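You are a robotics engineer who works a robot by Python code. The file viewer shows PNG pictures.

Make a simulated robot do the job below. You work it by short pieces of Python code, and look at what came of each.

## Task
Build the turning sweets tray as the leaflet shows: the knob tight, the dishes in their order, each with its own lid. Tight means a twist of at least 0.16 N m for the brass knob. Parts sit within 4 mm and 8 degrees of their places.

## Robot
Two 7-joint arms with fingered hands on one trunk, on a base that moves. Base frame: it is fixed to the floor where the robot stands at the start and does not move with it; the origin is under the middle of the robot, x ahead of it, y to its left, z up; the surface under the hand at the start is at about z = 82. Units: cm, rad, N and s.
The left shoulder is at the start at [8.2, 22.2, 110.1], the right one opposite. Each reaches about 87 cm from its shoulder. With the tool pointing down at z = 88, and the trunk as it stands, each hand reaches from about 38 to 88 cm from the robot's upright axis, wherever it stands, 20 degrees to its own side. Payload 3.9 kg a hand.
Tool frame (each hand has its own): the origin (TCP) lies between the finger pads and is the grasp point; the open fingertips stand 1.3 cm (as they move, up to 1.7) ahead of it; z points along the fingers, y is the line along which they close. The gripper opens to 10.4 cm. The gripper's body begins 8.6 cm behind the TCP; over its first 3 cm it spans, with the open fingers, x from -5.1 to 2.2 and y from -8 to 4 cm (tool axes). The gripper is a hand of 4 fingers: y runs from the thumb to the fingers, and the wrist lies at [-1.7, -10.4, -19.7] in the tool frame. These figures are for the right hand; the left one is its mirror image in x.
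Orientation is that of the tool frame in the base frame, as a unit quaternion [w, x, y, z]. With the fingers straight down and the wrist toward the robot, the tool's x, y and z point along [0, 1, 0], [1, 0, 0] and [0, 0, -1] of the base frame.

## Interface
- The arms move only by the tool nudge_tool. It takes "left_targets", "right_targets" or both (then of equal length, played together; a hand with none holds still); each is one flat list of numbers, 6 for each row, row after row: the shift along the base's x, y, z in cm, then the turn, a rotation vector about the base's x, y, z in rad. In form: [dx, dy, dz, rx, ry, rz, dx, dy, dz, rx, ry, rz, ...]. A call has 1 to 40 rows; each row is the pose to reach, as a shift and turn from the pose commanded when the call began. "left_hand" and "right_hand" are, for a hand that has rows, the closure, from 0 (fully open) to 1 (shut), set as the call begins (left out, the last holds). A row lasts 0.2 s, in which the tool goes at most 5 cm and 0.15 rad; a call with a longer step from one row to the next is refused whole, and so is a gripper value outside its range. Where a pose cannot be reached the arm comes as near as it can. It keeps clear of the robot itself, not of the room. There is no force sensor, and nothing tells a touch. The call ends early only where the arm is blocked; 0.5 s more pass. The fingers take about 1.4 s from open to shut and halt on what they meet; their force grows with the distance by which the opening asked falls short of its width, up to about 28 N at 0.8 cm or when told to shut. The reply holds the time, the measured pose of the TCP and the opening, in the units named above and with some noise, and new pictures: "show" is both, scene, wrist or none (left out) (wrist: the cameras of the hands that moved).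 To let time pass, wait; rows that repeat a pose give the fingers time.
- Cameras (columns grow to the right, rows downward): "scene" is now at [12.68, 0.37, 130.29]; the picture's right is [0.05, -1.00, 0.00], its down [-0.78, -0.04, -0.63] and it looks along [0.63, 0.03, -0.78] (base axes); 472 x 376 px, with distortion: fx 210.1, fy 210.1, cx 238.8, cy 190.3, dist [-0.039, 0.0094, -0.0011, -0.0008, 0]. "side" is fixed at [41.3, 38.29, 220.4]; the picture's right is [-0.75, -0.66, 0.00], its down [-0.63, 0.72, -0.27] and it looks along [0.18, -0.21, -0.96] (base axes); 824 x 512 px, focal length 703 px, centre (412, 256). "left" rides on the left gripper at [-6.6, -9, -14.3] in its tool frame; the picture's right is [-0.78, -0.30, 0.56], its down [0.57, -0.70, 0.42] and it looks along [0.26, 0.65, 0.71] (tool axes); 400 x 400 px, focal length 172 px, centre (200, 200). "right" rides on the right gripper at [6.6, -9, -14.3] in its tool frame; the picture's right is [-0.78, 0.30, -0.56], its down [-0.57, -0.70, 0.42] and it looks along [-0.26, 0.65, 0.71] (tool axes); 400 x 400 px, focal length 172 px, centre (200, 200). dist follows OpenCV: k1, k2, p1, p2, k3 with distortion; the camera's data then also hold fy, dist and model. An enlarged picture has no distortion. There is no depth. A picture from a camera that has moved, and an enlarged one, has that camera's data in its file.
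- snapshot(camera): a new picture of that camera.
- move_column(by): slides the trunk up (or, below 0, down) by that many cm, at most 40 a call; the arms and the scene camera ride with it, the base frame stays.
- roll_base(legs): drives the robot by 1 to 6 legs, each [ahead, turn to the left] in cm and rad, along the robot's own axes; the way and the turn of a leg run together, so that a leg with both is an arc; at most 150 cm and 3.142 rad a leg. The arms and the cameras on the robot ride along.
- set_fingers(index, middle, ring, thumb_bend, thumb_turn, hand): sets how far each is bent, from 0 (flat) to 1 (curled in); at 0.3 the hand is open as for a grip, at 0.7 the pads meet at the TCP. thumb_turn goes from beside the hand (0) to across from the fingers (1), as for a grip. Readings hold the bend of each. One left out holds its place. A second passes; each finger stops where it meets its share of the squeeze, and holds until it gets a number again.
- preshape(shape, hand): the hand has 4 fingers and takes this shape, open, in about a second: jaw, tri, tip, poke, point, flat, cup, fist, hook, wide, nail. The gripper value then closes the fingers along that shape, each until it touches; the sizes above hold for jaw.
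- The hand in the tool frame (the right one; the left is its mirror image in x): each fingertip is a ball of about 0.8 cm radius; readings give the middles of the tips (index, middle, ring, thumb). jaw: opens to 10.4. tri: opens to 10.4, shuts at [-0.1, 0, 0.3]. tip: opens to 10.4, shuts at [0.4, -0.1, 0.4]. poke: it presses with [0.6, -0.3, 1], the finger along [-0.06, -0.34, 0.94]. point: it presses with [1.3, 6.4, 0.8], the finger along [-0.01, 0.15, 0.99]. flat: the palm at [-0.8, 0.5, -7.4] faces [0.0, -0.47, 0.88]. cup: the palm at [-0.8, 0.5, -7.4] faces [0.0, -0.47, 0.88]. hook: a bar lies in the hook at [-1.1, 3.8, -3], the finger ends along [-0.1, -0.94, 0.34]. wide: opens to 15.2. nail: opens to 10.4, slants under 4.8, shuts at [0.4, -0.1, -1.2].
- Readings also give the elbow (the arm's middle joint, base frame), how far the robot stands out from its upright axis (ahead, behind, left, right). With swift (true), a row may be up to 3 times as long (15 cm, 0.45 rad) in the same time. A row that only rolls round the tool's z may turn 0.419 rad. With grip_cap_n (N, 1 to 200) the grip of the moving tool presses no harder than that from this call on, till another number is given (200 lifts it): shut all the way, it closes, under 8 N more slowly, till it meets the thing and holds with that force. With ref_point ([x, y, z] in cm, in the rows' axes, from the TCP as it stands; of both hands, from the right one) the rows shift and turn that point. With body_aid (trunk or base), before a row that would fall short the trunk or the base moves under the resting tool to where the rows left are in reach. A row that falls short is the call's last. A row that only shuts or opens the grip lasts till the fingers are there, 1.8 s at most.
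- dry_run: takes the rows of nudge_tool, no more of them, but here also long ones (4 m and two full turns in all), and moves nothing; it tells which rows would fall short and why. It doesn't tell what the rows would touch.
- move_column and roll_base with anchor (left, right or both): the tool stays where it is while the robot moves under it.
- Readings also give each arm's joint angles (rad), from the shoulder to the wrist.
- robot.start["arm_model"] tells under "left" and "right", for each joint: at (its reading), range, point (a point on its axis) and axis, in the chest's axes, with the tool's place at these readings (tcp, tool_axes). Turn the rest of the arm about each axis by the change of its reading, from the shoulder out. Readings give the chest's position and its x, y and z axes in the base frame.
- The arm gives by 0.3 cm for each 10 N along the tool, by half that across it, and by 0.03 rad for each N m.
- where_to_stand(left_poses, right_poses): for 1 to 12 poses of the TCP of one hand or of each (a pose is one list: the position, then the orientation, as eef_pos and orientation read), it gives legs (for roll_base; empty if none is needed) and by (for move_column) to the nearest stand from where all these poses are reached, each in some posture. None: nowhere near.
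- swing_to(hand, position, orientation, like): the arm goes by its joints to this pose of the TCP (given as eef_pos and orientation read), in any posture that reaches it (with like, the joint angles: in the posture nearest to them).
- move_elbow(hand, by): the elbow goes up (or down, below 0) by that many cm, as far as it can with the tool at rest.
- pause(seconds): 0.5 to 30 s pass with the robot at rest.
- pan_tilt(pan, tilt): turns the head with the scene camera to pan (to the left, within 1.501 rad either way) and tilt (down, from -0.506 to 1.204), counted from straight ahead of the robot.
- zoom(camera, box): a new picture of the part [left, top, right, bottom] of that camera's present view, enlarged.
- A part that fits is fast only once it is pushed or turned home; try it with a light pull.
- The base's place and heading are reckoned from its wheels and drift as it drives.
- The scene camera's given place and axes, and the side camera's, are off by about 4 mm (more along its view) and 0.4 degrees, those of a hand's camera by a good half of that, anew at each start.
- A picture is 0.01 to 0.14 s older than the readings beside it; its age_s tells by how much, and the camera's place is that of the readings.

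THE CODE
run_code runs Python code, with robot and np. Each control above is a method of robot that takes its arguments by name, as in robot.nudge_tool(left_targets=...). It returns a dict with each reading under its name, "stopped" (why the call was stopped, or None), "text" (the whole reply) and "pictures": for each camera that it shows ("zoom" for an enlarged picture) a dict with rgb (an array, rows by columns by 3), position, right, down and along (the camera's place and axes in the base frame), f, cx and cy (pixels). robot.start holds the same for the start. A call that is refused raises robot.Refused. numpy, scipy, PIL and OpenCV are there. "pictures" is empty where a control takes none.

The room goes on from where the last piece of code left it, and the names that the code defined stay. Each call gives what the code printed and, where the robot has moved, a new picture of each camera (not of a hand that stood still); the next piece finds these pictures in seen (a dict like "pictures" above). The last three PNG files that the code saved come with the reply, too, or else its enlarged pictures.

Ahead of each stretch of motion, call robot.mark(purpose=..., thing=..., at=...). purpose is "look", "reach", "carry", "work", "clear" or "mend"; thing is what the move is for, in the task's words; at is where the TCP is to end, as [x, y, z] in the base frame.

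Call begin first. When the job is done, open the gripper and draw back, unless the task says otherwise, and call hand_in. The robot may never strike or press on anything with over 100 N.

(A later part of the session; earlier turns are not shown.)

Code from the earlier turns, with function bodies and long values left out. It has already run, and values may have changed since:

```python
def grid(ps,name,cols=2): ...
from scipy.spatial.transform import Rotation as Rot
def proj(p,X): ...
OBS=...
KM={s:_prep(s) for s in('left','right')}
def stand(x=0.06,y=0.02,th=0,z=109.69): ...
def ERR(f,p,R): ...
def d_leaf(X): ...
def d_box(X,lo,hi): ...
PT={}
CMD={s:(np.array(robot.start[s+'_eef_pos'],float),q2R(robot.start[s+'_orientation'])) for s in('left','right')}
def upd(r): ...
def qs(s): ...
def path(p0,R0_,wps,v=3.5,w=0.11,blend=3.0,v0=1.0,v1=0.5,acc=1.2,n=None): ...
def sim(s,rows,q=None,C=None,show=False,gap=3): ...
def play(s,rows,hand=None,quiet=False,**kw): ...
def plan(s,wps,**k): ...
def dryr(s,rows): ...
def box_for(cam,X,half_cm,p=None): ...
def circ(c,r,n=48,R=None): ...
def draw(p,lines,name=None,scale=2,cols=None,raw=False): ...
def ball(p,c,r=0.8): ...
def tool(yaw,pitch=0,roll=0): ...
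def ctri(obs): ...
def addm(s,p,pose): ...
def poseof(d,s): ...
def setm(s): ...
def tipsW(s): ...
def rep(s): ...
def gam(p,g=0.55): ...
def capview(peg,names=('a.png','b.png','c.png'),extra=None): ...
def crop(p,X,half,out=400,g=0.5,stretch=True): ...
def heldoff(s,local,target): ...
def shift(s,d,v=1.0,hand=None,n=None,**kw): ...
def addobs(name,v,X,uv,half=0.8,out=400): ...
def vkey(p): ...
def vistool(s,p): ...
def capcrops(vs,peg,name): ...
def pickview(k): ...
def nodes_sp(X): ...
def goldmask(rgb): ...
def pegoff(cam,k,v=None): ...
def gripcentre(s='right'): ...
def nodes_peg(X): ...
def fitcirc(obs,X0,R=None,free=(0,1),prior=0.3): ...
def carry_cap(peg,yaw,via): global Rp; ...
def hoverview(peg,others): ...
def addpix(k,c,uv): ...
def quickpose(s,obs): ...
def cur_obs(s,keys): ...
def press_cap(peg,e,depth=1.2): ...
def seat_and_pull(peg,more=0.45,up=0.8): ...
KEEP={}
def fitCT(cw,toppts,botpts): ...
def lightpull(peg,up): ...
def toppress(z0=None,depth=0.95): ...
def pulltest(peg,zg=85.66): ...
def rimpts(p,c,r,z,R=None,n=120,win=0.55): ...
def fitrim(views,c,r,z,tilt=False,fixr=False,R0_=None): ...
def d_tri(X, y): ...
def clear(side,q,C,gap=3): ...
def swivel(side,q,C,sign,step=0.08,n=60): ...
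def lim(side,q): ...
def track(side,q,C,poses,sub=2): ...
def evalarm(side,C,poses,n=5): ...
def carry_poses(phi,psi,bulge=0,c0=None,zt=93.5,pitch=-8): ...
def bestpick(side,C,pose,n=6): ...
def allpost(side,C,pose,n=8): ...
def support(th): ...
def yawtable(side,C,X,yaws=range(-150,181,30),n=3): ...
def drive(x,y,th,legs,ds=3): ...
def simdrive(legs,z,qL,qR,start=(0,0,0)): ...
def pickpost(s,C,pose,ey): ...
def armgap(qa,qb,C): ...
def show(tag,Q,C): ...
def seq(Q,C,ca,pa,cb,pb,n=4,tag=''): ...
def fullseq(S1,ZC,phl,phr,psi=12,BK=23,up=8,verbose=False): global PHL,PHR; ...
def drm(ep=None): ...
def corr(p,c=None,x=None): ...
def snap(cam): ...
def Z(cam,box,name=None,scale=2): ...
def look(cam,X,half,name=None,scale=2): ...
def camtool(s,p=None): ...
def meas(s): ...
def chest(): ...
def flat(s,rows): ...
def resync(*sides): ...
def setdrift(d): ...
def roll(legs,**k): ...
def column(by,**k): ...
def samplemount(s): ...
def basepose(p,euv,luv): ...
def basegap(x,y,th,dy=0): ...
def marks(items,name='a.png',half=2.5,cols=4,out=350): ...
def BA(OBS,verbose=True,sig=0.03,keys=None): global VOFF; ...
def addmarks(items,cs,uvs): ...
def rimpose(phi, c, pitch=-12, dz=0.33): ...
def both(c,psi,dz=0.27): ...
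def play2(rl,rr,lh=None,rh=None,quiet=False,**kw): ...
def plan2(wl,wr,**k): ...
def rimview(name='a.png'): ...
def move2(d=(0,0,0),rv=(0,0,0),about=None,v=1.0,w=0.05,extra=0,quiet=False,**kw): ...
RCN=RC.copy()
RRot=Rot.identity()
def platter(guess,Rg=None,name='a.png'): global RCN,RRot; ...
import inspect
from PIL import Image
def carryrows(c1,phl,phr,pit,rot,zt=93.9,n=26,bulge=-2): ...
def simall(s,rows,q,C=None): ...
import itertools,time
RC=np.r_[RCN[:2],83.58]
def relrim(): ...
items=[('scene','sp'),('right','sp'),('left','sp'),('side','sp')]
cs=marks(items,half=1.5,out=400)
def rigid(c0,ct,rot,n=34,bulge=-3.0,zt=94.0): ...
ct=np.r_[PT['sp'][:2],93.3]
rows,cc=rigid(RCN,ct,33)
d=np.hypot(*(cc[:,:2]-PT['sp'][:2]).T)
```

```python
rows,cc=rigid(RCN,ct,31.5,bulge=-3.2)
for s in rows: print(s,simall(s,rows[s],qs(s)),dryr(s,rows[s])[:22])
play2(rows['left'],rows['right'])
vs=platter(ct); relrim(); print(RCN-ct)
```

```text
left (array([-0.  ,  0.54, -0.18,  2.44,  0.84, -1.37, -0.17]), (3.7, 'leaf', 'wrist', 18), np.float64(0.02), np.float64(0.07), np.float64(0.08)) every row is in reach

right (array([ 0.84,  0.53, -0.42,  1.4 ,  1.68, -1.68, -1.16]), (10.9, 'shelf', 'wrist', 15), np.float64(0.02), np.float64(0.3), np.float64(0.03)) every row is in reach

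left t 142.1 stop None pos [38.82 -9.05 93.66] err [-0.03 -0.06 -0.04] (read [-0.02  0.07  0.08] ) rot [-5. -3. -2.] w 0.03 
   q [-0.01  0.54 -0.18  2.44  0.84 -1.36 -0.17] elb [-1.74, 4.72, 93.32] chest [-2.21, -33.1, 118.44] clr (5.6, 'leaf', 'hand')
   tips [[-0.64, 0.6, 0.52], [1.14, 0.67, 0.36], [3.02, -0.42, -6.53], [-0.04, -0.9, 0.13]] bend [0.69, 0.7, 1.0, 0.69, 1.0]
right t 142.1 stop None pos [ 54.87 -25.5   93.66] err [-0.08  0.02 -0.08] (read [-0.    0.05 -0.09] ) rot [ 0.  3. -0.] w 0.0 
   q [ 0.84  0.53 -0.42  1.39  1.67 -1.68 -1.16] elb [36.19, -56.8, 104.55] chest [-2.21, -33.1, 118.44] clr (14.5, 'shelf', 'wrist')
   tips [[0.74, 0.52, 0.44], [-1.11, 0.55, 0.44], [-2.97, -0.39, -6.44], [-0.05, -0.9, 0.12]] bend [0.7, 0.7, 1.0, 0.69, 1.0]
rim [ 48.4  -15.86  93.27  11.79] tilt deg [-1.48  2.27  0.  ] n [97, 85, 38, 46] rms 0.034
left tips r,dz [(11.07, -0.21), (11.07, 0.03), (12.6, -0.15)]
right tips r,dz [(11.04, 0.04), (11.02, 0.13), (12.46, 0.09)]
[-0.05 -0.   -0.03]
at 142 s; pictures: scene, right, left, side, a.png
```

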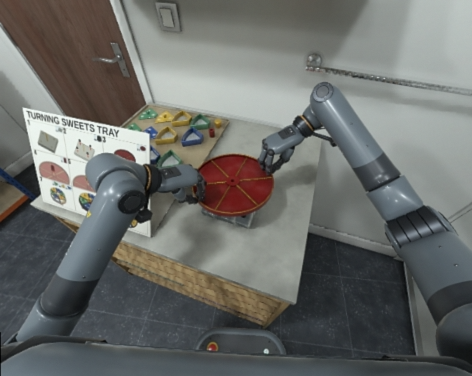

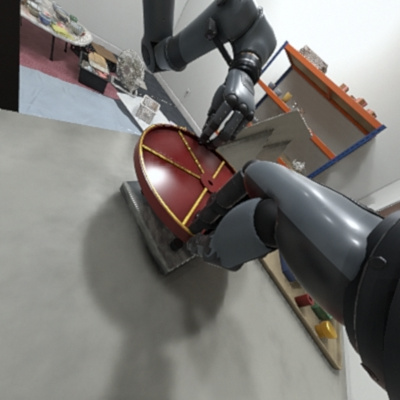

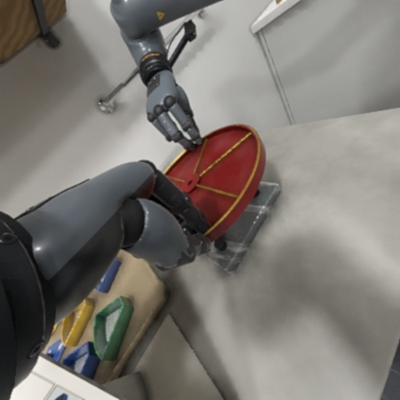

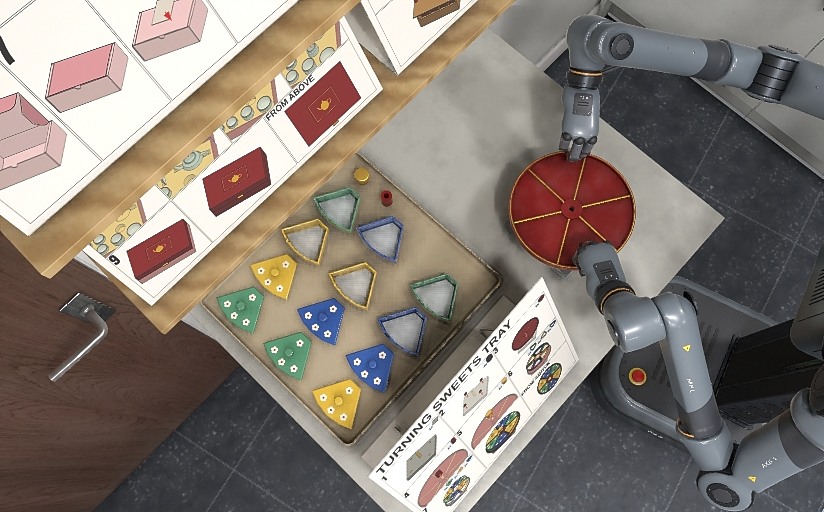

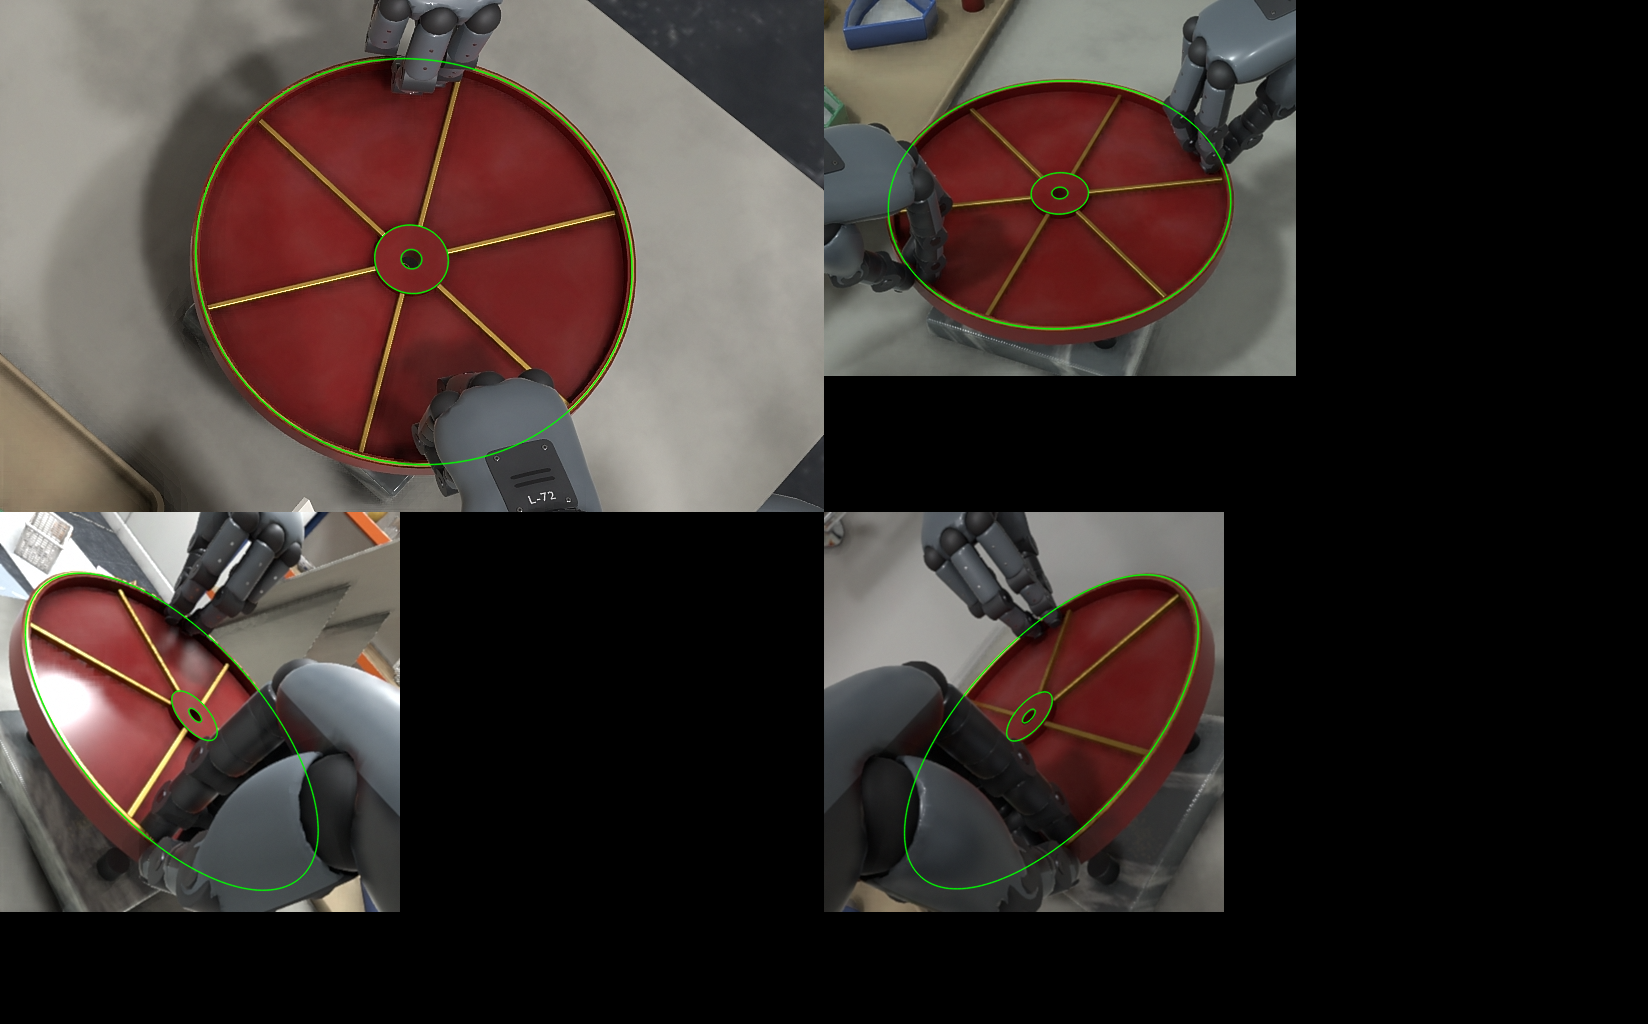

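```python
PT['hole']=RCN+RRot.apply([0,0,-0.39])
ims=[];hv=[]
for cam in('side','scene','right','left'):
    v=look(cam,PT['hole'],3); c=crop(v,PT['hole'],2.4,480,0.6,False); hv.append(c)
    ims.append(draw(c,[circ(PT['hole'],0.56,48,RRot),circ(PT['hole'],2.0,64,RRot),circ(PT['sp'],0.33,24)],scale=1))
grid(ims+[c['rgb'] for c in hv],'a.png',4)
```

```text
at 142 s; pictures: a.png
```

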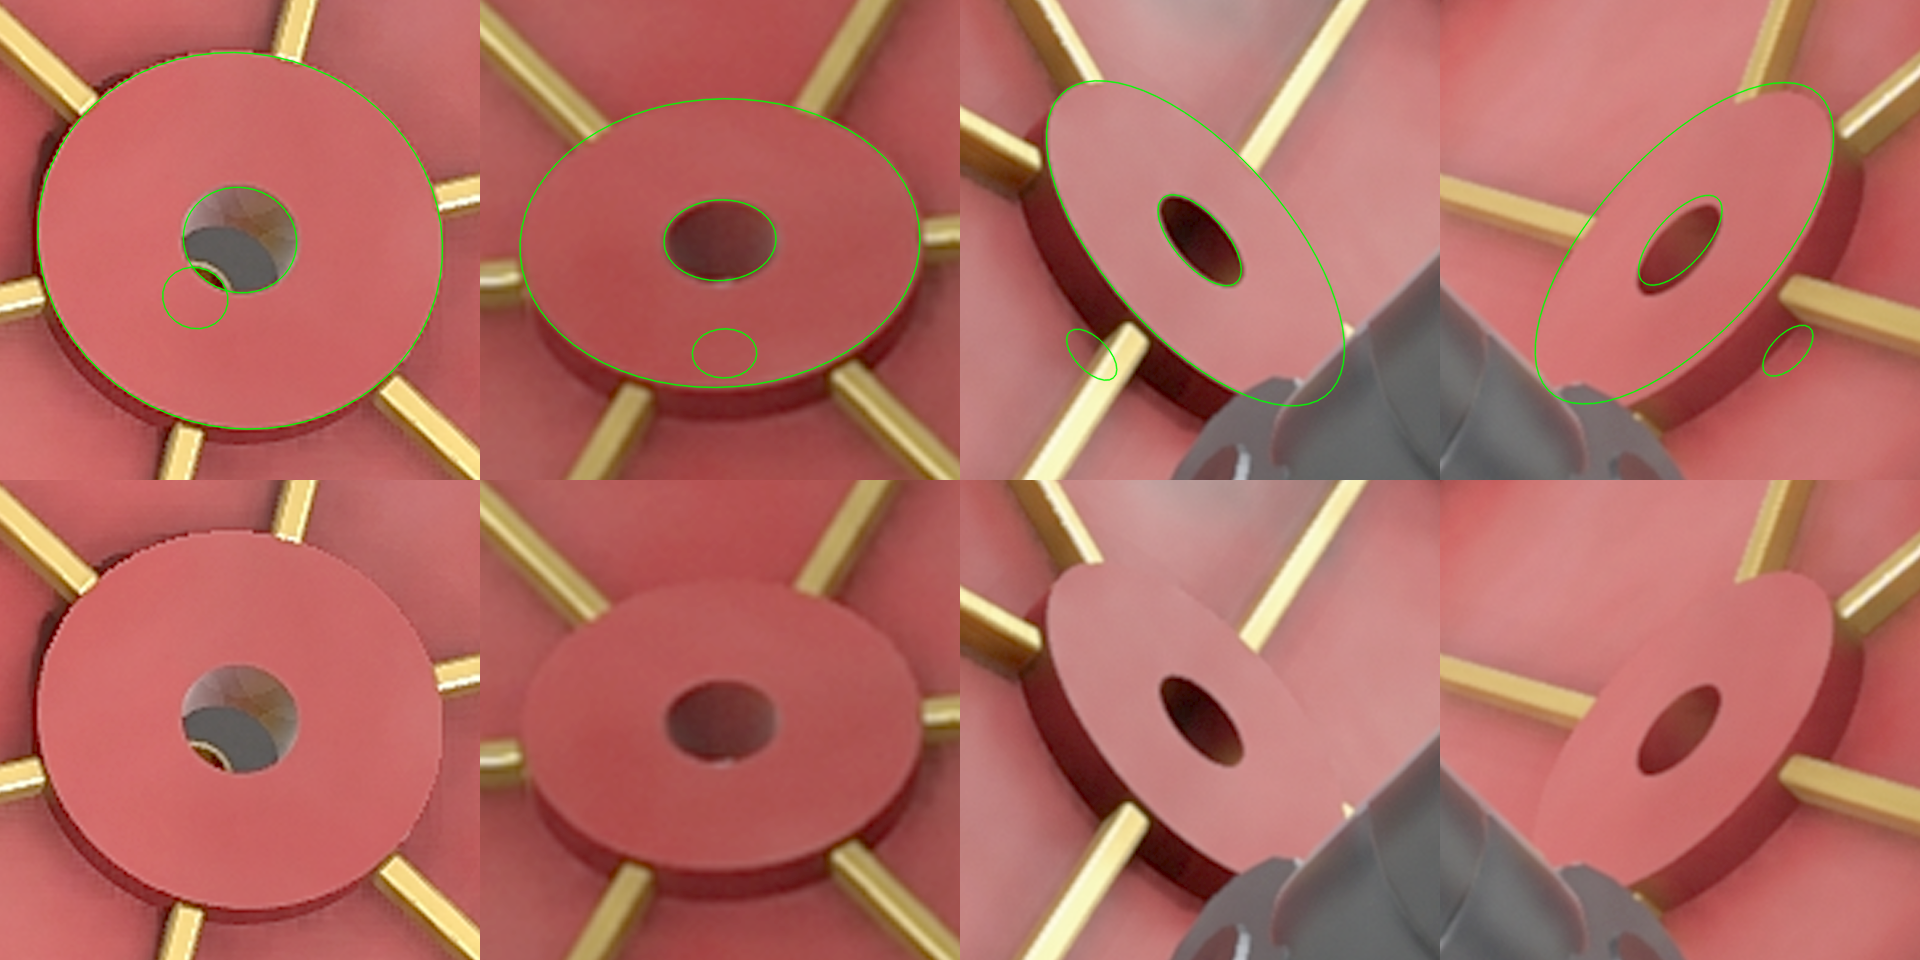

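```python
tg=np.array([48.45,-15.875])
rv=RRot.inv().as_rotvec(); h=PT['hole'].copy(); d=np.r_[tg-h[:2],0]
rows={s:[] for s in CMD}
for t,z in[(0.35,-0.1),(0.75,-0.25),(1,-0.45),(1,-0.75),(1,-1.1),(1,-1.5),(1,-1.9),(1,-2.2)]:
    Q=Rot.from_rotvec(rv*t)
    for s in CMD: rows[s].append((h+Q.apply(CMD[s][0]-h)+d*t+[0,0,z],Q*CMD[s][1]))
play2(rows['left'],rows['right'])
vs=platter(np.r_[tg,RCN[2]-2.2]); relrim()
```

```text
left t 144.0 stop None pos [38.97 -9.09 91.33] err [ 0.08 -0.07  0.03] (read [-0.18 -0.05  0.21] ) rot [-3. -4.  1.] w 0.03 
   q [-0.07  0.54 -0.23  2.44  0.76 -1.27 -0.23] elb [-3.91, 4.21, 93.08] chest [-2.19, -33.1, 118.44] clr (5.6, 'leaf', 'hand')
   tips [[-0.64, 0.6, 0.52], [1.14, 0.67, 0.36], [3.02, -0.42, -6.53], [-0.04, -0.9, 0.13]] bend [0.69, 0.7, 1.0, 0.69, 1.0]
right t 144.0 stop None pos [ 54.91 -25.41  91.41] err [-0.06  0.13 -0.14] (read [ 0.04  0.14 -0.09] ) rot [8. 3. 2.] w 0.0 
   q [ 0.79  0.53 -0.43  1.41  1.64 -1.63 -1.23] elb [35.4, -57.03, 103.28] chest [-2.19, -33.1, 118.44] clr (16.6, 'shelf', 'wrist')
   tips [[0.74, 0.52, 0.44], [-1.11, 0.55, 0.44], [-2.97, -0.39, -6.44], [-0.05, -0.9, 0.12]] bend [0.7, 0.7, 1.0, 0.69, 1.0]
rim [ 48.46 -15.84  91.12  11.79] tilt deg [0.05 0.04 0.  ] n [95, 91, 38, 48] rms 0.047
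left tips r,dz [(10.96, -0.21), (10.97, 0.04), (12.49, -0.15)]
right tips r,dz [(10.97, -0.06), (10.96, 0.04), (12.4, -0.01)]
at 144 s; pictures: scene, right, left, side, a.png
```

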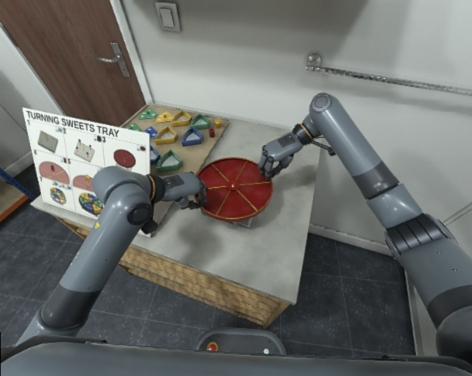

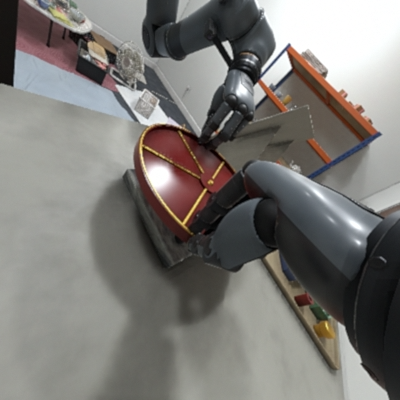

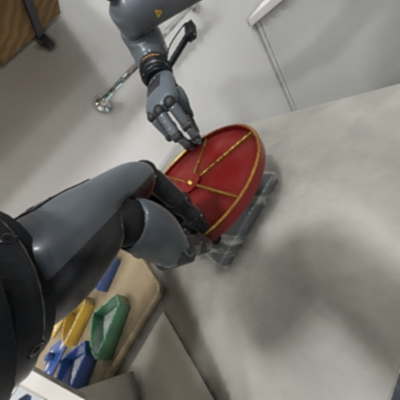

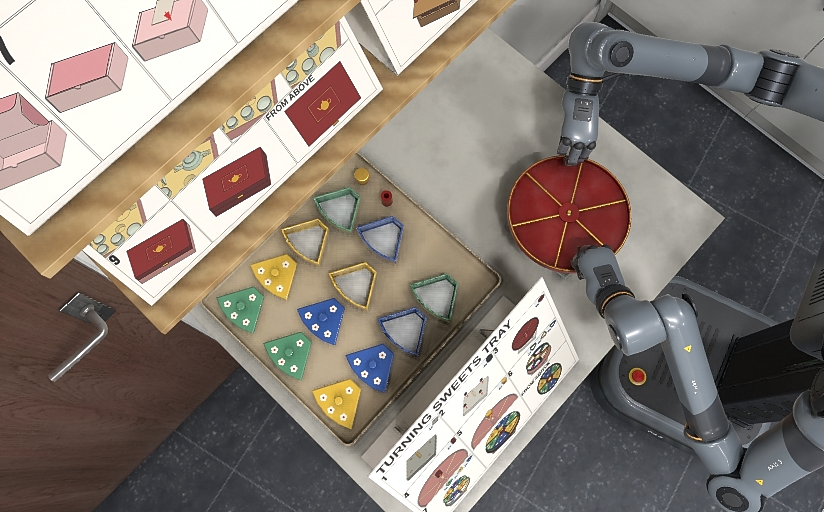

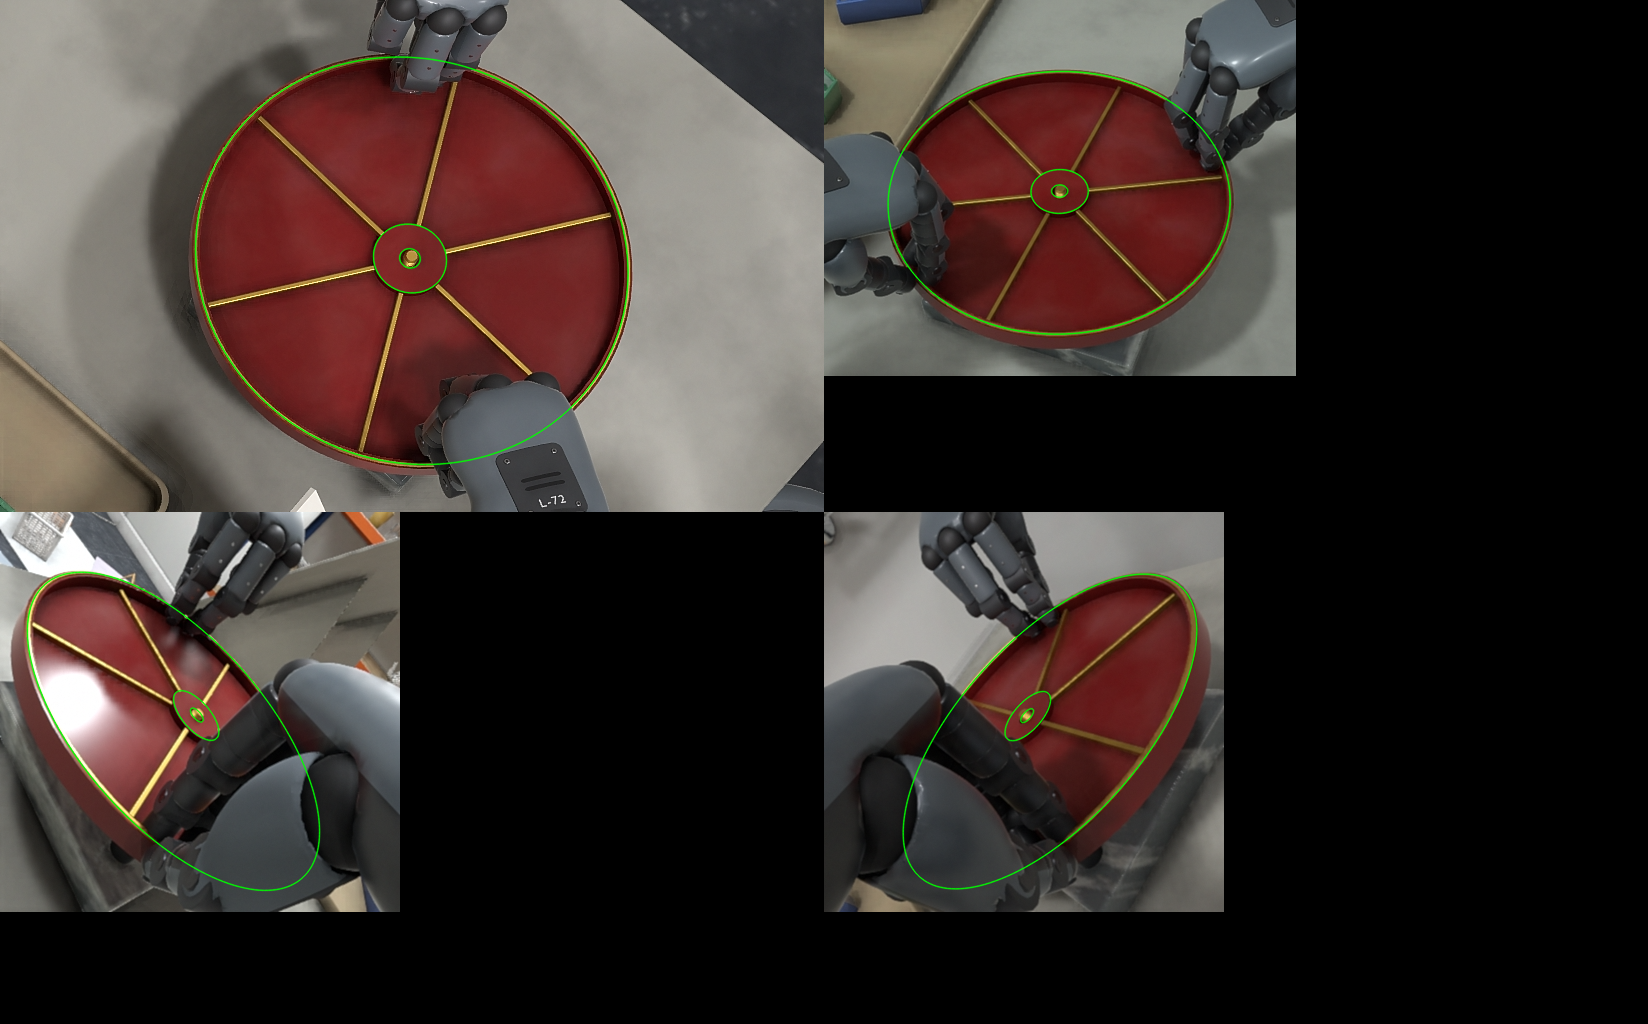

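```python
print(move2((0,0.0,-4.33),v=0.7,test=True))
move2((-0.01,-0.02,-4.33),v=0.7)
vs=platter(np.r_[tg,86.87]); relrim()
```

```text
[(array([-0.13,  0.52, -0.28,  2.36,  0.72, -1.16, -0.31]), (4.4, 'leaf', 'hand', 8), np.float64(0.01), array([-5.64,  3.51, 92.84])), (array([ 0.76,  0.5 , -0.46,  1.35,  1.6 , -1.59, -1.31]), (12.7, 'table', 'cam', 8), np.float64(0.01), array([ 34.53, -56.45, 102.2 ]))]
left t 146.1 stop None pos [38.95 -9.06 87.24] err [ 0.07 -0.03  0.27] (read [ 0.06 -0.06  0.33] ) rot [-3. -8.  1.] w 0.03 
   q [-0.13  0.51 -0.27  2.37  0.72 -1.17 -0.31] elb [-5.27, 3.23, 92.64] chest [-2.33, -33.14, 118.21] clr (4.7, 'leaf', 'hand')
   tips [[-0.64, 0.6, 0.52], [1.14, 0.67, 0.36], [3.02, -0.42, -6.53], [-0.04, -0.9, 0.13]] bend [0.69, 0.7, 1.0, 0.69, 1.0]
right t 146.1 stop None pos [ 54.77 -25.55  87.41] err [-0.19  0.01  0.19] (read [0.07 0.03 0.13] ) rot [ 8.  0. -1.] w 0.0 
   q [ 0.76  0.5  -0.46  1.36  1.61 -1.59 -1.31] elb [34.68, -56.95, 102.14] chest [-2.33, -33.14, 118.21] clr (12.7, 'table', 'cam')
   tips [[0.74, 0.52, 0.44], [-1.11, 0.55, 0.44], [-2.97, -0.39, -6.44], [-0.05, -0.9, 0.12]] bend [0.7, 0.71, 1.0, 0.68, 1.0]
rim [ 48.44 -15.88  87.09  11.79] tilt deg [0.13 0.16 0.  ] n [96, 92, 42, 53] rms 0.045
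left tips r,dz [(10.99, -0.29), (11.01, -0.03), (12.52, -0.24)]
right tips r,dz [(11.0, -0.0), (10.97, 0.1), (12.42, 0.06)]
at 146 s; pictures: scene, right, left, side, a.png
```

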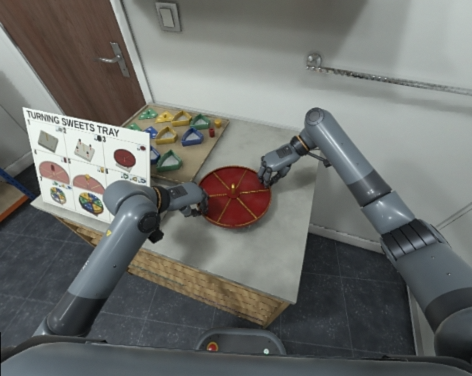

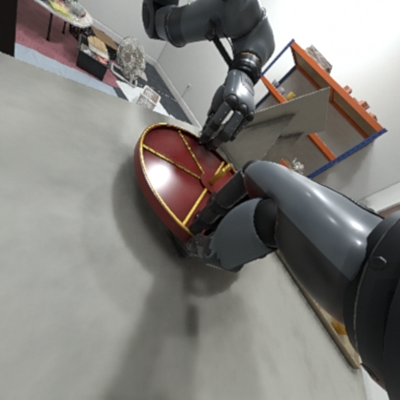

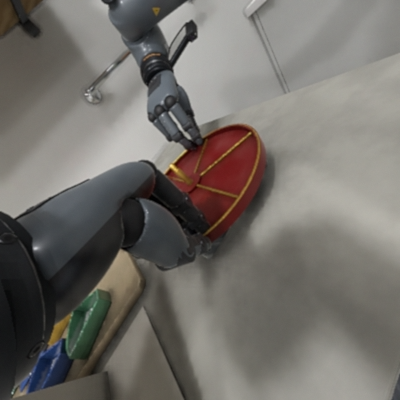

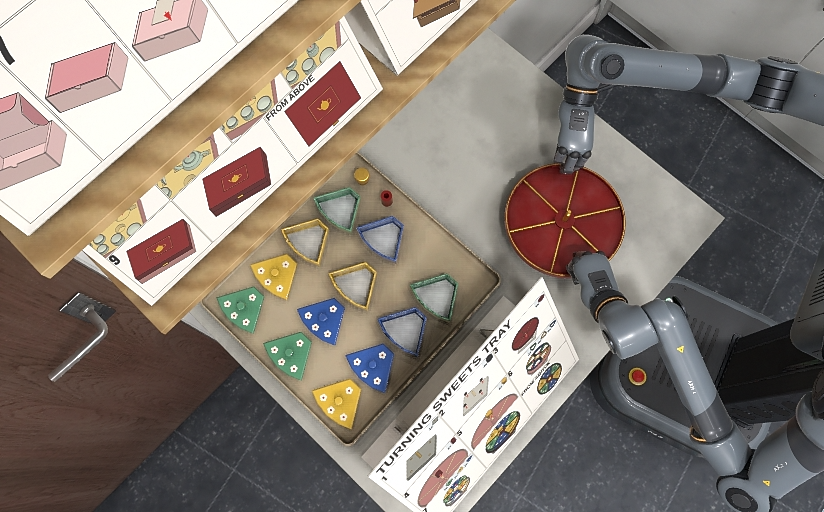

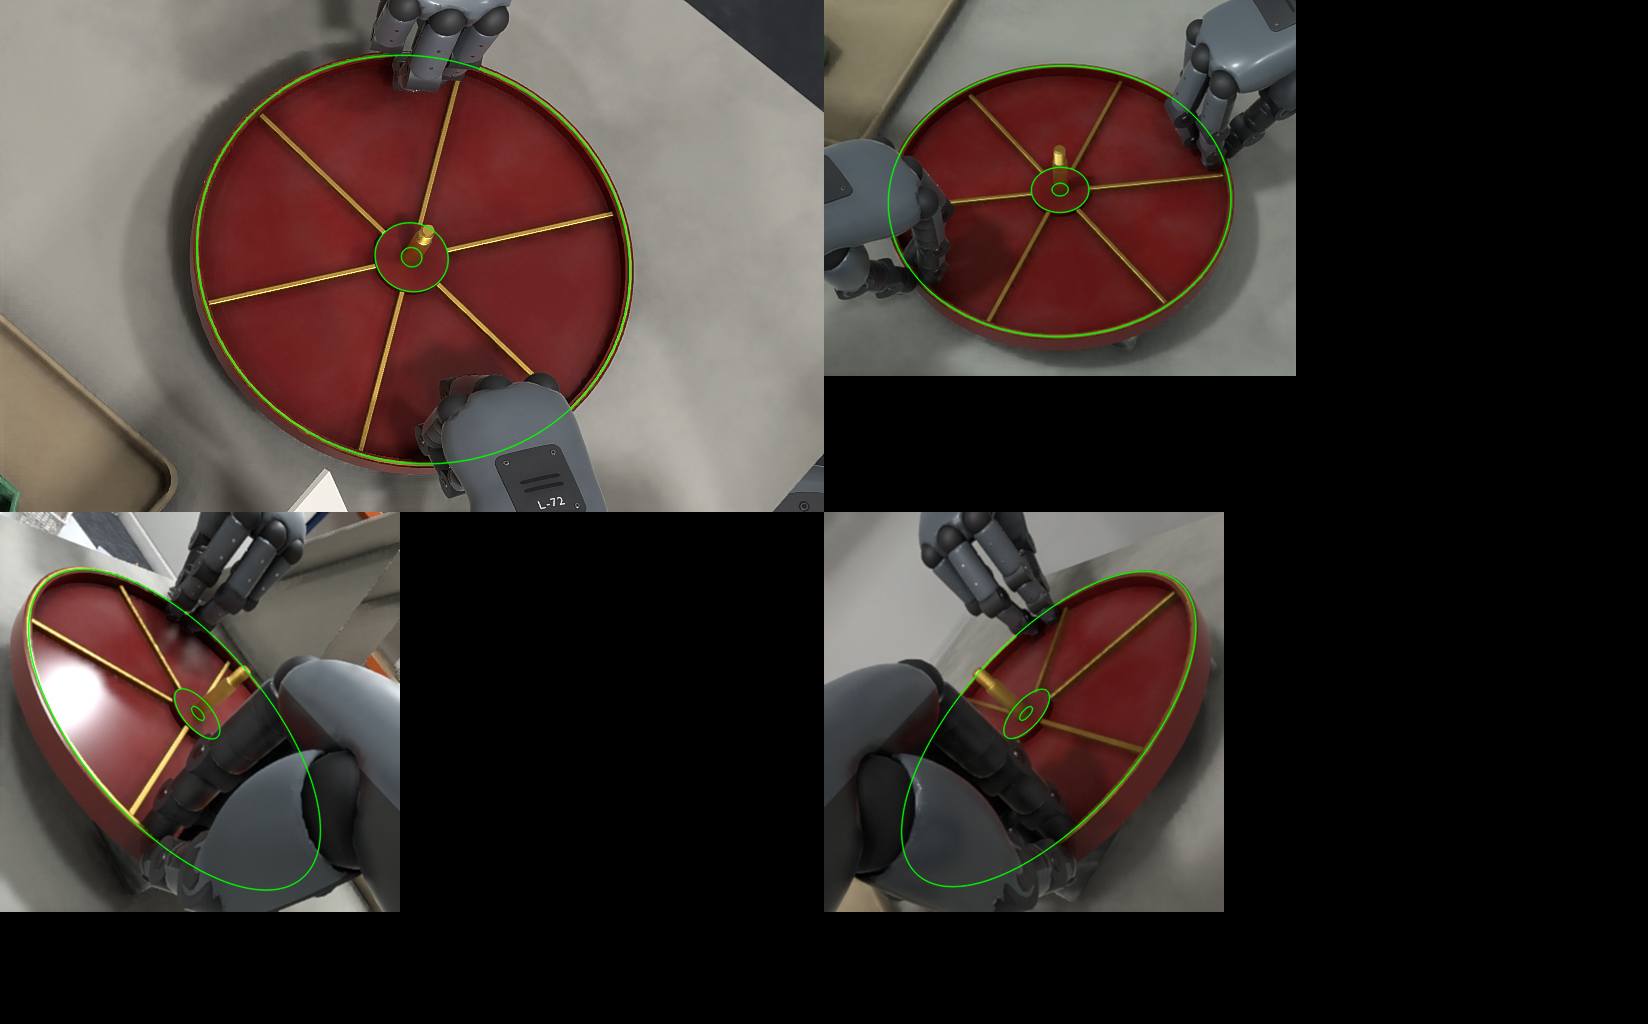

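```python
for k,v in PT.items(): print(k,np.round(v,2),len(OBS.get(k,[])))
print(KEEP.keys())
```

```text
pFL [ 53.88 -10.91  84.94] 3
pFR [ 53.38 -21.28  84.99] 5
pNL [ 43.48 -10.43  84.93] 7
pNR [ 42.99 -20.82  84.96] 4
sp [ 48.44 -15.86  91.05] 11
knob [86.06  3.51 85.55] 4
slv [79.1   3.73 85.68] 7
c1 [71.58  3.94 83.59] 7
c2 [66.07  4.1  83.61] 7
c3 [60.59  4.25 83.64] 5
c4 [55.1   4.38 83.56] 3
hub [ 78.97 -16.7   83.17] 7
G2a [63.14 14.61 85.34] 2
G2b [59.1   7.99 85.34] 2
G2c [56.11  8.13 85.46] 2
G2d [52.63 14.72 84.9 ] 2
B1f [71.71 28.01 83.31] 2
rib0 [ 83.26 -27.45  82.89] 3
rib1 [ 71.75 -25.66  83.1 ] 3
rib2 [ 67.6  -15.01  83.52] 3
rib3 [74.64 -6.19 83.17] 3
rib4 [86.09 -7.61 82.94] 3
rib5 [ 90.43 -18.39  82.93] 3
ti1 [73.41  5.5  87.48] 3
tm1 [74.21  3.59 87.5 ] 1
capFL [ 53.9  -10.87  85.46] 1
capFR [ 53.39 -21.26  85.48] 1
capNL [ 43.51 -10.38  85.5 ] 2
capNR [ 43.03 -20.78  85.47] 1
hole [ 48.38 -15.87  92.88] 0
dict_keys(['near', 'mid', 'c3hub', 'stand'])
at 146 s; pictures: none, as the robot has not moved
```

```python
TG={'knob':(86.06,3.5,85),'Y1':(82,21,85),'B2':(58,24,85),'lidGfar':(85.3,39.3,85),'lidYnear':(58.3,40,85),'lidBnear':(58,30.6,85),'lidGmid':(71.8,39.6,85),'ctr':(48.4,-15.9,92),'plL':(44,-10,90),'plN':(42,-20,90)}
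t0=time.time()
for th,y0,z in [(60,5,128),(80,0,128),(80,12,130)]:
    x0=10
    while basegap(x0,y0,np.radians(th))<1.8: x0-=0.25
    C=stand(x0,y0,th,z); print('stand',x0,y0,th,z); print(' '*9,''.join('%4d '%y for y in range(-90,241,30)))
    for k,X in TG.items(): print('%-9s'%k,yawtable('right',C,X,range(-90,241,30)))
    print(time.time()-t0)
```

```text
stand -5.0 5 60 128
           -90  -60  -30    0   30   60   90  120  150  180  210  240 
knob         .    .    0    0   -1    .    .    .    .    .    .    . 
Y1           .    .    5    5    4    .    .    .    .    .    .    . 
B2           .   -1   -3   -2    1    5    6   11   12   11    9    l 
lidGfar      .    .    .    .    .    .    .    .    .    .    .    . 
lidYnear     .   -3   -4   -2    0    3    7    8    .    .    .    . 
lidBnear     l   -3   -3   -2    1    4    8    8    9    4    .    . 
lidGmid      .    .    .    5    8   10    .    .    .    .    .    . 
ctr          l    l    l    .    l   17   16    l   15   14    l    l 
plL          .    .    .    l    l    l   10    l    9    7    1    l 
plN          .    .    .    .   17   17    .    l    l    l    l    l 
7.304494857788086
stand 0.25 0 80 128
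           -90  -60  -30    0   30   60   90  120  150  180  210  240 
knob         .    2    0    0   -1   -1    .    .    .    .    .    . 
Y1           .    6    5    5    4    4    .    .    .    .    .    . 
B2           .    l   -3   -1    2    .    5   11   12   12   12    7 
lidGfar      .    .    .    .    .    .    .    .    .    .    .    . 
lidYnear     l    l   -3   -1    1    3    8    8    7    5    .    . 
lidBnear     .    l   -3   -1    2    4    8    8    9    7    7    7 
lidGmid      .    .    7    8   11   12   12    .    .    .    .    . 
ctr          .    .    .    .    .    .   15    .    l    l    l    l 
plL          .    .    .    .    .    l   10    .    l    l    l    l 
plN          .    .    .    .    .    .   15    .    .    .    l    l 
14.446734428405762
stand 0.75 12 80 130
           -90  -60  -30    0   30   60   90  120  150  180  210  240 
knob         .    2    0    0   -1    .    .    .    .    .    .    . 
Y1           2    6    5    5    4    4    .    .    .    .    .    . 
B2           .    l   -3    l    .    2    5   11    .   12   12    7 
lidGfar      .    .    3    3    1    2    .    .    .    .    .    . 
lidYnear     .    l   -3   -1    1    3    7    8    7    7    6    5 
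lidBnear     .    l   -3   -1    2    3    5    8    9    7    7    7 
lidGmid     10   10    8   10   12   12   12    9    .    .    .    . 
ctr          .    .    .    .    .    .   16    .    .    .   10    l 
plL          .    .    .    .    .   11   10    .    .    .    l    l 
plN          .    .    .    .    .    .   14    .    .    .    .    l 
22.094706058502197
at 146 s; pictures: none, as the robot has not moved
```

```python
def bFK(side,Q,C):
    m=KM[side]; N=len(Q); R=np.broadcast_to(C[1],(N,3,3)).copy(); t=np.broadcast_to(C[0],(N,3)).copy(); Ps=[];As=[];T=[]
    for i in range(7):
        Ps.append(R@m['P'][i]+t); As.append(R@m['A'][i]); d=Q[:,i]-m['at'][i]
        Ri=np.eye(3)+np.sin(d)[:,None,None]*m['K'][i]+(1-np.cos(d))[:,None,None]*m['K2'][i]
        t=np.einsum('nij,nj->ni',R,m['P'][i]-Ri@m['P'][i])+t; R=R@Ri; T.append((R,t))
    return dict(P=np.stack(Ps,1),A=np.stack(As,1),p=R@m['tcp']+t,R=R@m['Rt'],T=T)
def bIK(side,Q,C,P,RM,it=30,marg=0.02):
    m=KM[side]; Q=Q.copy(); lo=m['lo']+marg; lo[1]=m['lo'][1]+0.02; hi=m['hi']-marg
    for _ in range(it):
        f=bFK(side,Q,C); e=np.c_[P-f['p'],30*Rot.from_matrix(RM@f['R'].transpose(0,2,1)).as_rotvec()]
        if np.abs(e).max()<0.02: break
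        J=np.concatenate([np.cross(f['A'],f['p'][:,None]-f['P']),30*f['A']],2).transpose(0,2,1)
        sol=lambda J:np.einsum('nij,ni->nj',J,np.linalg.solve(J@J.transpose(0,2,1)+2*np.eye(6),e[...,None])[...,0])
        dq=sol(J); at=((Q<=lo+1e-3)&(dq<0))|((Q>=hi-1e-3)&(dq>0))
        if at.any(): dq=sol(J*(~at)[:,None,:])
        s=np.abs(dq).max(1,keepdims=True); Q=np.clip(Q+dq*np.minimum(1,0.4/np.maximum(s,1e-9)),lo,hi)
    f=bFK(side,Q,C); e=np.c_[P-f['p'],30*Rot.from_matrix(RM@f['R'].transpose(0,2,1)).as_rotvec()]
    return Q,np.linalg.norm(e,axis=1)
def bclear(side,Q,C,gap=3,wall=True):
    m=KM[side]; f=bFK(side,Q,C); T=f['T']; Xf=lambda i,p:T[i][0]@p+T[i][1]
    e3=Xf(2,m['e3']); e5=Xf(3,m['e5']); w5=Xf(4,m['w5']); w6=f['P'][:,5]; u=(w5-w6); u/=np.linalg.norm(u,axis=1,keepdims=True)
    sx=1 if side=='right' else -1; L=lambda a:f['p']+f['R']@(np.array(a)*[sx,1,1])
    segs=[('up',f['P'][:,1],e3,4.3,8),('elb',f['P'][:,3],f['P'][:,3],6,1),('fore',e5,w5,3.9,12),('wrist',w5+0.8*u,w6-0.5*u,4.6,4),('hand',w6,L([-1.5,0,-9]),4,5),('cam',L([7,-10,-15.4]),L([3,-8,-15]),2.2,3),
      ('fing',L([1,4,-6]),L([1,gap/2+1.5,-2]),1.3,2),('fing',L([-3.7,4,-6]),L([-3.5,gap/2+1.5,-2]),1.3,2),('thumb',L([0,-5,-9]),L([0,-gap/2-1.5,-2]),1.4,3)]
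    Cs=[];r=[];Nn=[]
    for n,a,b,rr_,k in segs:
        for s in np.linspace(0,1,k): Cs.append(a+(b-a)*s);r.append(rr_);Nn.append(n)
    X=np.stack(Cs,1); N,K,_=X.shape; X=X.reshape(-1,3); r=np.tile(r,N); big=np.tile([n not in('fing','thumb','hand') for n in Nn],N); low=np.tile([n!='up' for n in Nn],N)
    Xs=X.copy(); Xs[:,0]-=0.042*X[:,1]; Xc=(X-C[0])@C[1]
    D=[d_leaf(X)-r,np.minimum(d_tri(X,10),d_tri(X,38))-r,d_box(Xs,[72.2,-60,131.3],[95,52,200])-r,np.where(big|wall,91.5-Xs[:,0]-r,99),np.where(big,d_box(Xs,[25,-41,0],[95,49,88])-r,99),np.where(low,d_box(Xc,[-12,-12,-90],[14,12,28])-r+2,99)]
    return np.min(D,0).reshape(N,K).min(1)
def seeds(side,n,seed=0):
    rng=np.random.default_rng(seed); m=KM[side]
    return np.c_[rng.uniform(-0.6,2.2,n),rng.uniform(0.3,2,n),rng.uniform(-1.6,1.2,n),rng.uniform(0.6,2.2,n),rng.uniform(-1.5,2.2,n),rng.uniform(-1.7,0.3,n),rng.uniform(-2.3,2.3,n)]
def ymap(side,C,targets,yaws,n=14,pitch=-2.5,marg=0.15):
    P=np.array([X for X in targets.values() for y in yaws for _ in range(n)],float); RM=np.array([tool(y,pitch).as_matrix() for y in yaws]); RM=np.tile(np.repeat(RM,n,0),(len(targets),1,1))
    Q,e=bIK(side,np.tile(seeds(side,n),(len(targets)*len(yaws),1)),C,P,RM,marg=marg); c=np.where(e<0.1,bclear(side,Q,C,wall=False),-99).reshape(len(targets),len(yaws),n).max(2)
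    print(' '*9,''.join('%4d '%y for y in yaws))
    for k,row in zip(targets,c): print('%-9s'%k,''.join('   . ' if v<-50 else '%4.0f '%v for v in row))
def xfor(y0,th,g=1.8):
    x0=10
    while basegap(x0,y0,np.radians(th))<g: x0-=0.25
    return x0
TG={'knob':(86.06,3.5,85),'G1':(82,11,85),'B2':(58,24,85),'G2':(58,14,85),'lidGfar':(85.3,39.3,85),'lidYnear':(58.3,40,85),'lidBnear':(58,30.6,85),'lidGmid':(71.8,39.6,85),'ctr':(48.4,-15.9,92),'plL':(44,-10,90),'plN':(42,-20,90),'plF':(55,-13,90)}
t0=time.time()
for side,th,y0,z in [('left',-80,30,130),('left',-65,25,130),('right',60,25,130)]:
    x0=xfor(y0,th); print(side,'stand',x0,y0,th,z); ymap(side,stand(x0,y0,th,z),TG,range(-180,151,30)); print(time.time()-t0)
```

```text
left stand 0.0 30 -80 130
          -180 -150 -120  -90  -60  -30    0   30   60   90  120  150 
knob         .    .    .    .    .    9    7    3    .    .    .    . 
G1           .    .    .    .    7    9    7    8    6    .    .    . 
B2           9    9    9    6    4   -3   -3    0    3    8    9    9 
G2           6    7    7    8    2    2    0    0    4    8    6    6 
lidGfar      .    .    .    .    .    9    9    9    4    .    .    . 
lidYnear     7    7    7    9    5    0    0   -1    4    7    6    5 
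lidBnear     9    9    9    6    2    2    .   -3    3    7    8    9 
lidGmid      .    .    .    9    9    9    9    9    9    9    8    6 
ctr         12   11    6    6    4    3    3    5   15   15   16   14 
plL         11    5   -1   -1   -0    4    4    .    9    9   10   10 
plN         13   10    7    6    9    3    4   14   12   12   13   14 
plF         10   13   10    6    4   -1    0    2   14   14    .    . 
1.145190954208374
left stand -4.0 25 -65 130
          -180 -150 -120  -90  -60  -30    0   30   60   90  120  150 
knob         .    .    .    .    .    .    .    .    .    .    .    . 
G1           .    .    .    .    5    8    7    4    .    .    .    . 
B2           9    9    9    6    4    1   -3    1    4    8    9    9 
G2           6    7    7    8    5    0    0    0   -2    8    6    6 
lidGfar      .    .    .    .    .    .    8    9    4    .    .    . 
lidYnear     7    7    7    9    5    0    0   -0    4    7    6    5 
lidBnear     9    9    9    6    2    2   -0    0   -0    7    8    9 
lidGmid      .    .    .    4    9    9    9    6    8    9    7    . 
ctr         10   11    6    6    4    5    5    4    .   11    .    . 
plL          8    5   -1   -2   -0    5    6    3    .    9   10   10 
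plN          5    7    6    6    9    8   13    7    .    .    .    . 
plF          .    7   10    6    4    5    2    2    4    .    .    . 
2.3360095024108887
right stand -4.0 25 60 130
          -180 -150 -120  -90  -60  -30    0   30   60   90  120  150 
knob         .    .    .    .    .    7    4    .    .    .    .    . 
G1           .    .    .    .    7    7    8    9    .    .    .    . 
B2           9    9    9    8    3    0   -3    2    5    6    8    9 
G2           7    7    6    6   -0    1    0    2    2    5    9    8 
lidGfar      .    .    .    .    .    .    7    7    .    .    .    . 
lidYnear     7    6    5    6   -2   -3   -0    1    3    7    8    7 
lidBnear     7    7    9    8   -3    0   -0    0    5    8    9    9 
lidGmid      .    .    .    4    2    3    5    9    9    7    .    . 
ctr         14   14    8    4    6    6   11   16   16   16   16   15 
plL          2    7    1   -2    1    1    7   12   11   10   10    . 
plN         12   13    8    8    9   11   14   14   14   14   14   14 
plF         13   14   12    6    4    6    8   13   14   14   11   10 
3.517176628112793
at 146 s; pictures: none, as the robot has not moved
```

```python
TG={'knob':(86.06,3.5,85),'G1':(82,11,85),'Y1':(82,21,85),'B1':(73,12,85),'B2':(58,24,85),'G2':(58,14,85),'lidGfar':(85.3,39.3,85),'lidYfar':(85,30,85),'lidYnear':(58.3,40,85),'lidGmid':(71.8,39.6,85),'ctr':(48.4,-15.9,92),'plL':(44,-10,90),'plN':(42,-20,90),'plF':(55,-13,90)}
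for side,th,y0,z in [('right',60,22,126),('right',70,20,127),('right',70,15,127),('right',80,17,128)]:
    x0=xfor(y0,th); print(side,'stand',x0,y0,th,z); ymap(side,stand(x0,y0,th,z),TG,range(-90,241,30),n=20)
```

```text
right stand -4.25 22 60 126
           -90  -60  -30    0   30   60   90  120  150  180  210  240 
knob         .    3    7    9    .    .    .    .    .    .    .    . 
G1           .    8    8    9    9    .    .    .    .    .    .    . 
Y1           .    8    8    9    9    7    .    .    .    .    .    . 
B1           9    9    7    9    9    9    9    .    .    .    .    6 
B2           .   -2   -3   -3    2    5    5    9    9    9    9    6 
G2           6   -2   -3    0    2    2    8    9    8    7    7    6 
lidGfar      .    .    .    7    8    .    .    .    .    .    .    . 
lidYfar      .    .    8    9    9    .    .    .    .    .    .    . 
lidYnear     6    4   -3   -2    1    3    9    8    7    6    6    5 
lidGmid      .    8    7    9    9    9    9    .    .    .    .    . 
ctr          4    6    6   11   16   16   16   16   15   15   14    8 
plL         -2    1    1    7   12   11   10   10    9    9    7    0 
plN          8    9   11   14   14   14   14   14   14   14   13    8 
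plF          6    4    6    8   13   14   14   14   14   14   14   12 
right stand -2.0 20 70 127
           -90  -60  -30    0   30   60   90  120  150  180  210  240 
knob         .    3    9    9    4    .    .    .    .    .    .    . 
G1           1    8    9    9    9    7    .    .    .    .    .    . 
Y1           2    8    9    9    9    9    .    .    .    .    .    . 
B1           9    9    9    9    9    9    9    .    .    .    .    6 
B2           8   -1   -3   -1    0    5    6    9    9    9    9    9 
G2           6   -4   -1    0    2    2    8    9    8    7    7    6 
lidGfar      .    .    7    9    9    4    .    .    .    .    .    . 
lidYfar      .    5    8    9    9    7    .    .    .    .    .    . 
lidYnear     .   -1    0   -1    1    3    9    8    7    7    6    5 
lidGmid      9    9    9    8    9    9    9    8    .    .    .    . 
ctr          4    6    6   11   16   16   16   16   15   15   14    8 
plL         -2    1    1    7   12   11   10   10    9    9    7    0 
plN          8    9   11   14   14   14   14   14   14   14   13    8 
plF          6    4    6    8   13   14   14   14   14   14   14   12 
right stand -2.25 15 70 127
           -90  -60  -30    0   30   60   90  120  150  180  210  240 
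knob         .    3    9    9    7    .    .    .    .    .    .    . 
G1           1    8    9    9    9    8    .    .    .    .    .    . 
Y1           .    8    8    9    9    9    .    .    .    .    .    . 
B1           9    9    8    8    9    9    9    5    .    .    .    6 
B2           .   -1   -3   -2    2    5    6    9    9    9    9    7 
G2           6   -2   -3   -0    2    2    8    9    8    7    7    6 
lidGfar      .    .    .    9    9    .    .    .    .    .    .    . 
lidYfar      .    .    9    9    9    7    .    .    .    .    .    . 
lidYnear     .    4    0   -1    1    3    9    8    7    7    6    5 
lidGmid      .    8    9    8    9    9    9    5    .    .    .    . 
ctr          4    6    6   11   16   16   16   16   15   15   14    8 
plL         -2    1    1    7   12   11   10   10    9    9    7    0 
plN          8    9   11   14   14   14   14   14   14   14   13    8 
plF          6    4    6    8   13   14   14   14   14   14   13   12 
right stand 1.0 17 80 128
           -90  -60  -30    0   30   60   90  120  150  180  210  240 
knob         .    3    9    9    8    .    .    .    .    .    .    . 
G1           1    8    9    8    9    8    .    .    .    .    .    . 
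Y1           2    8    9    9    9    9    .    .    .    .    .    . 
B1           9    9    4    9    9    9    9    7    .    .    4    6 
B2           8    3   -3   -3   -2    5    6    9    9    9    9    9 
G2           4   -1   -1    0    2    2    8    9    8    7    7    6 
lidGfar      .    .    8    9    9    7    .    .    .    .    .    . 
lidYfar      .    5    8    9    9    7    .    .    .    .    .    . 
lidYnear     4    4   -3   -1    1    2    9    8    7    7    6    5 
lidGmid      9    9    8    9    9    9    9    9    .    .    .    5 
ctr          4    6    6   11   16   15   16   16   15   15   14    8 
plL         -2    1    1    7   12   11   10   10    9    9    7    1 
plN          8    9   11   11   13   13   13   14   14   14   13   -3 
plF          6    4    6    8   13   13   14   14   14   13   12   12
at 146 s; pictures: none, as the robot has not moved
```

```python
v1=look('side',(78,15,84),14); v2=look('side',(58,20,84),14); v3=look('side',(78,35,84),14)
Image.fromarray(v1['rgb']).resize((1648,1024),Image.LANCZOS).save('a.png')
Image.fromarray(v2['rgb']).resize((1648,1024),Image.LANCZOS).save('b.png')
v4=look('scene',(68,13,84),20); Image.fromarray(v4['rgb']).resize((1416,1128),Image.LANCZOS).save('c.png')
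```

```text
at 146 s; pictures: a.png, b.png, c.png
```

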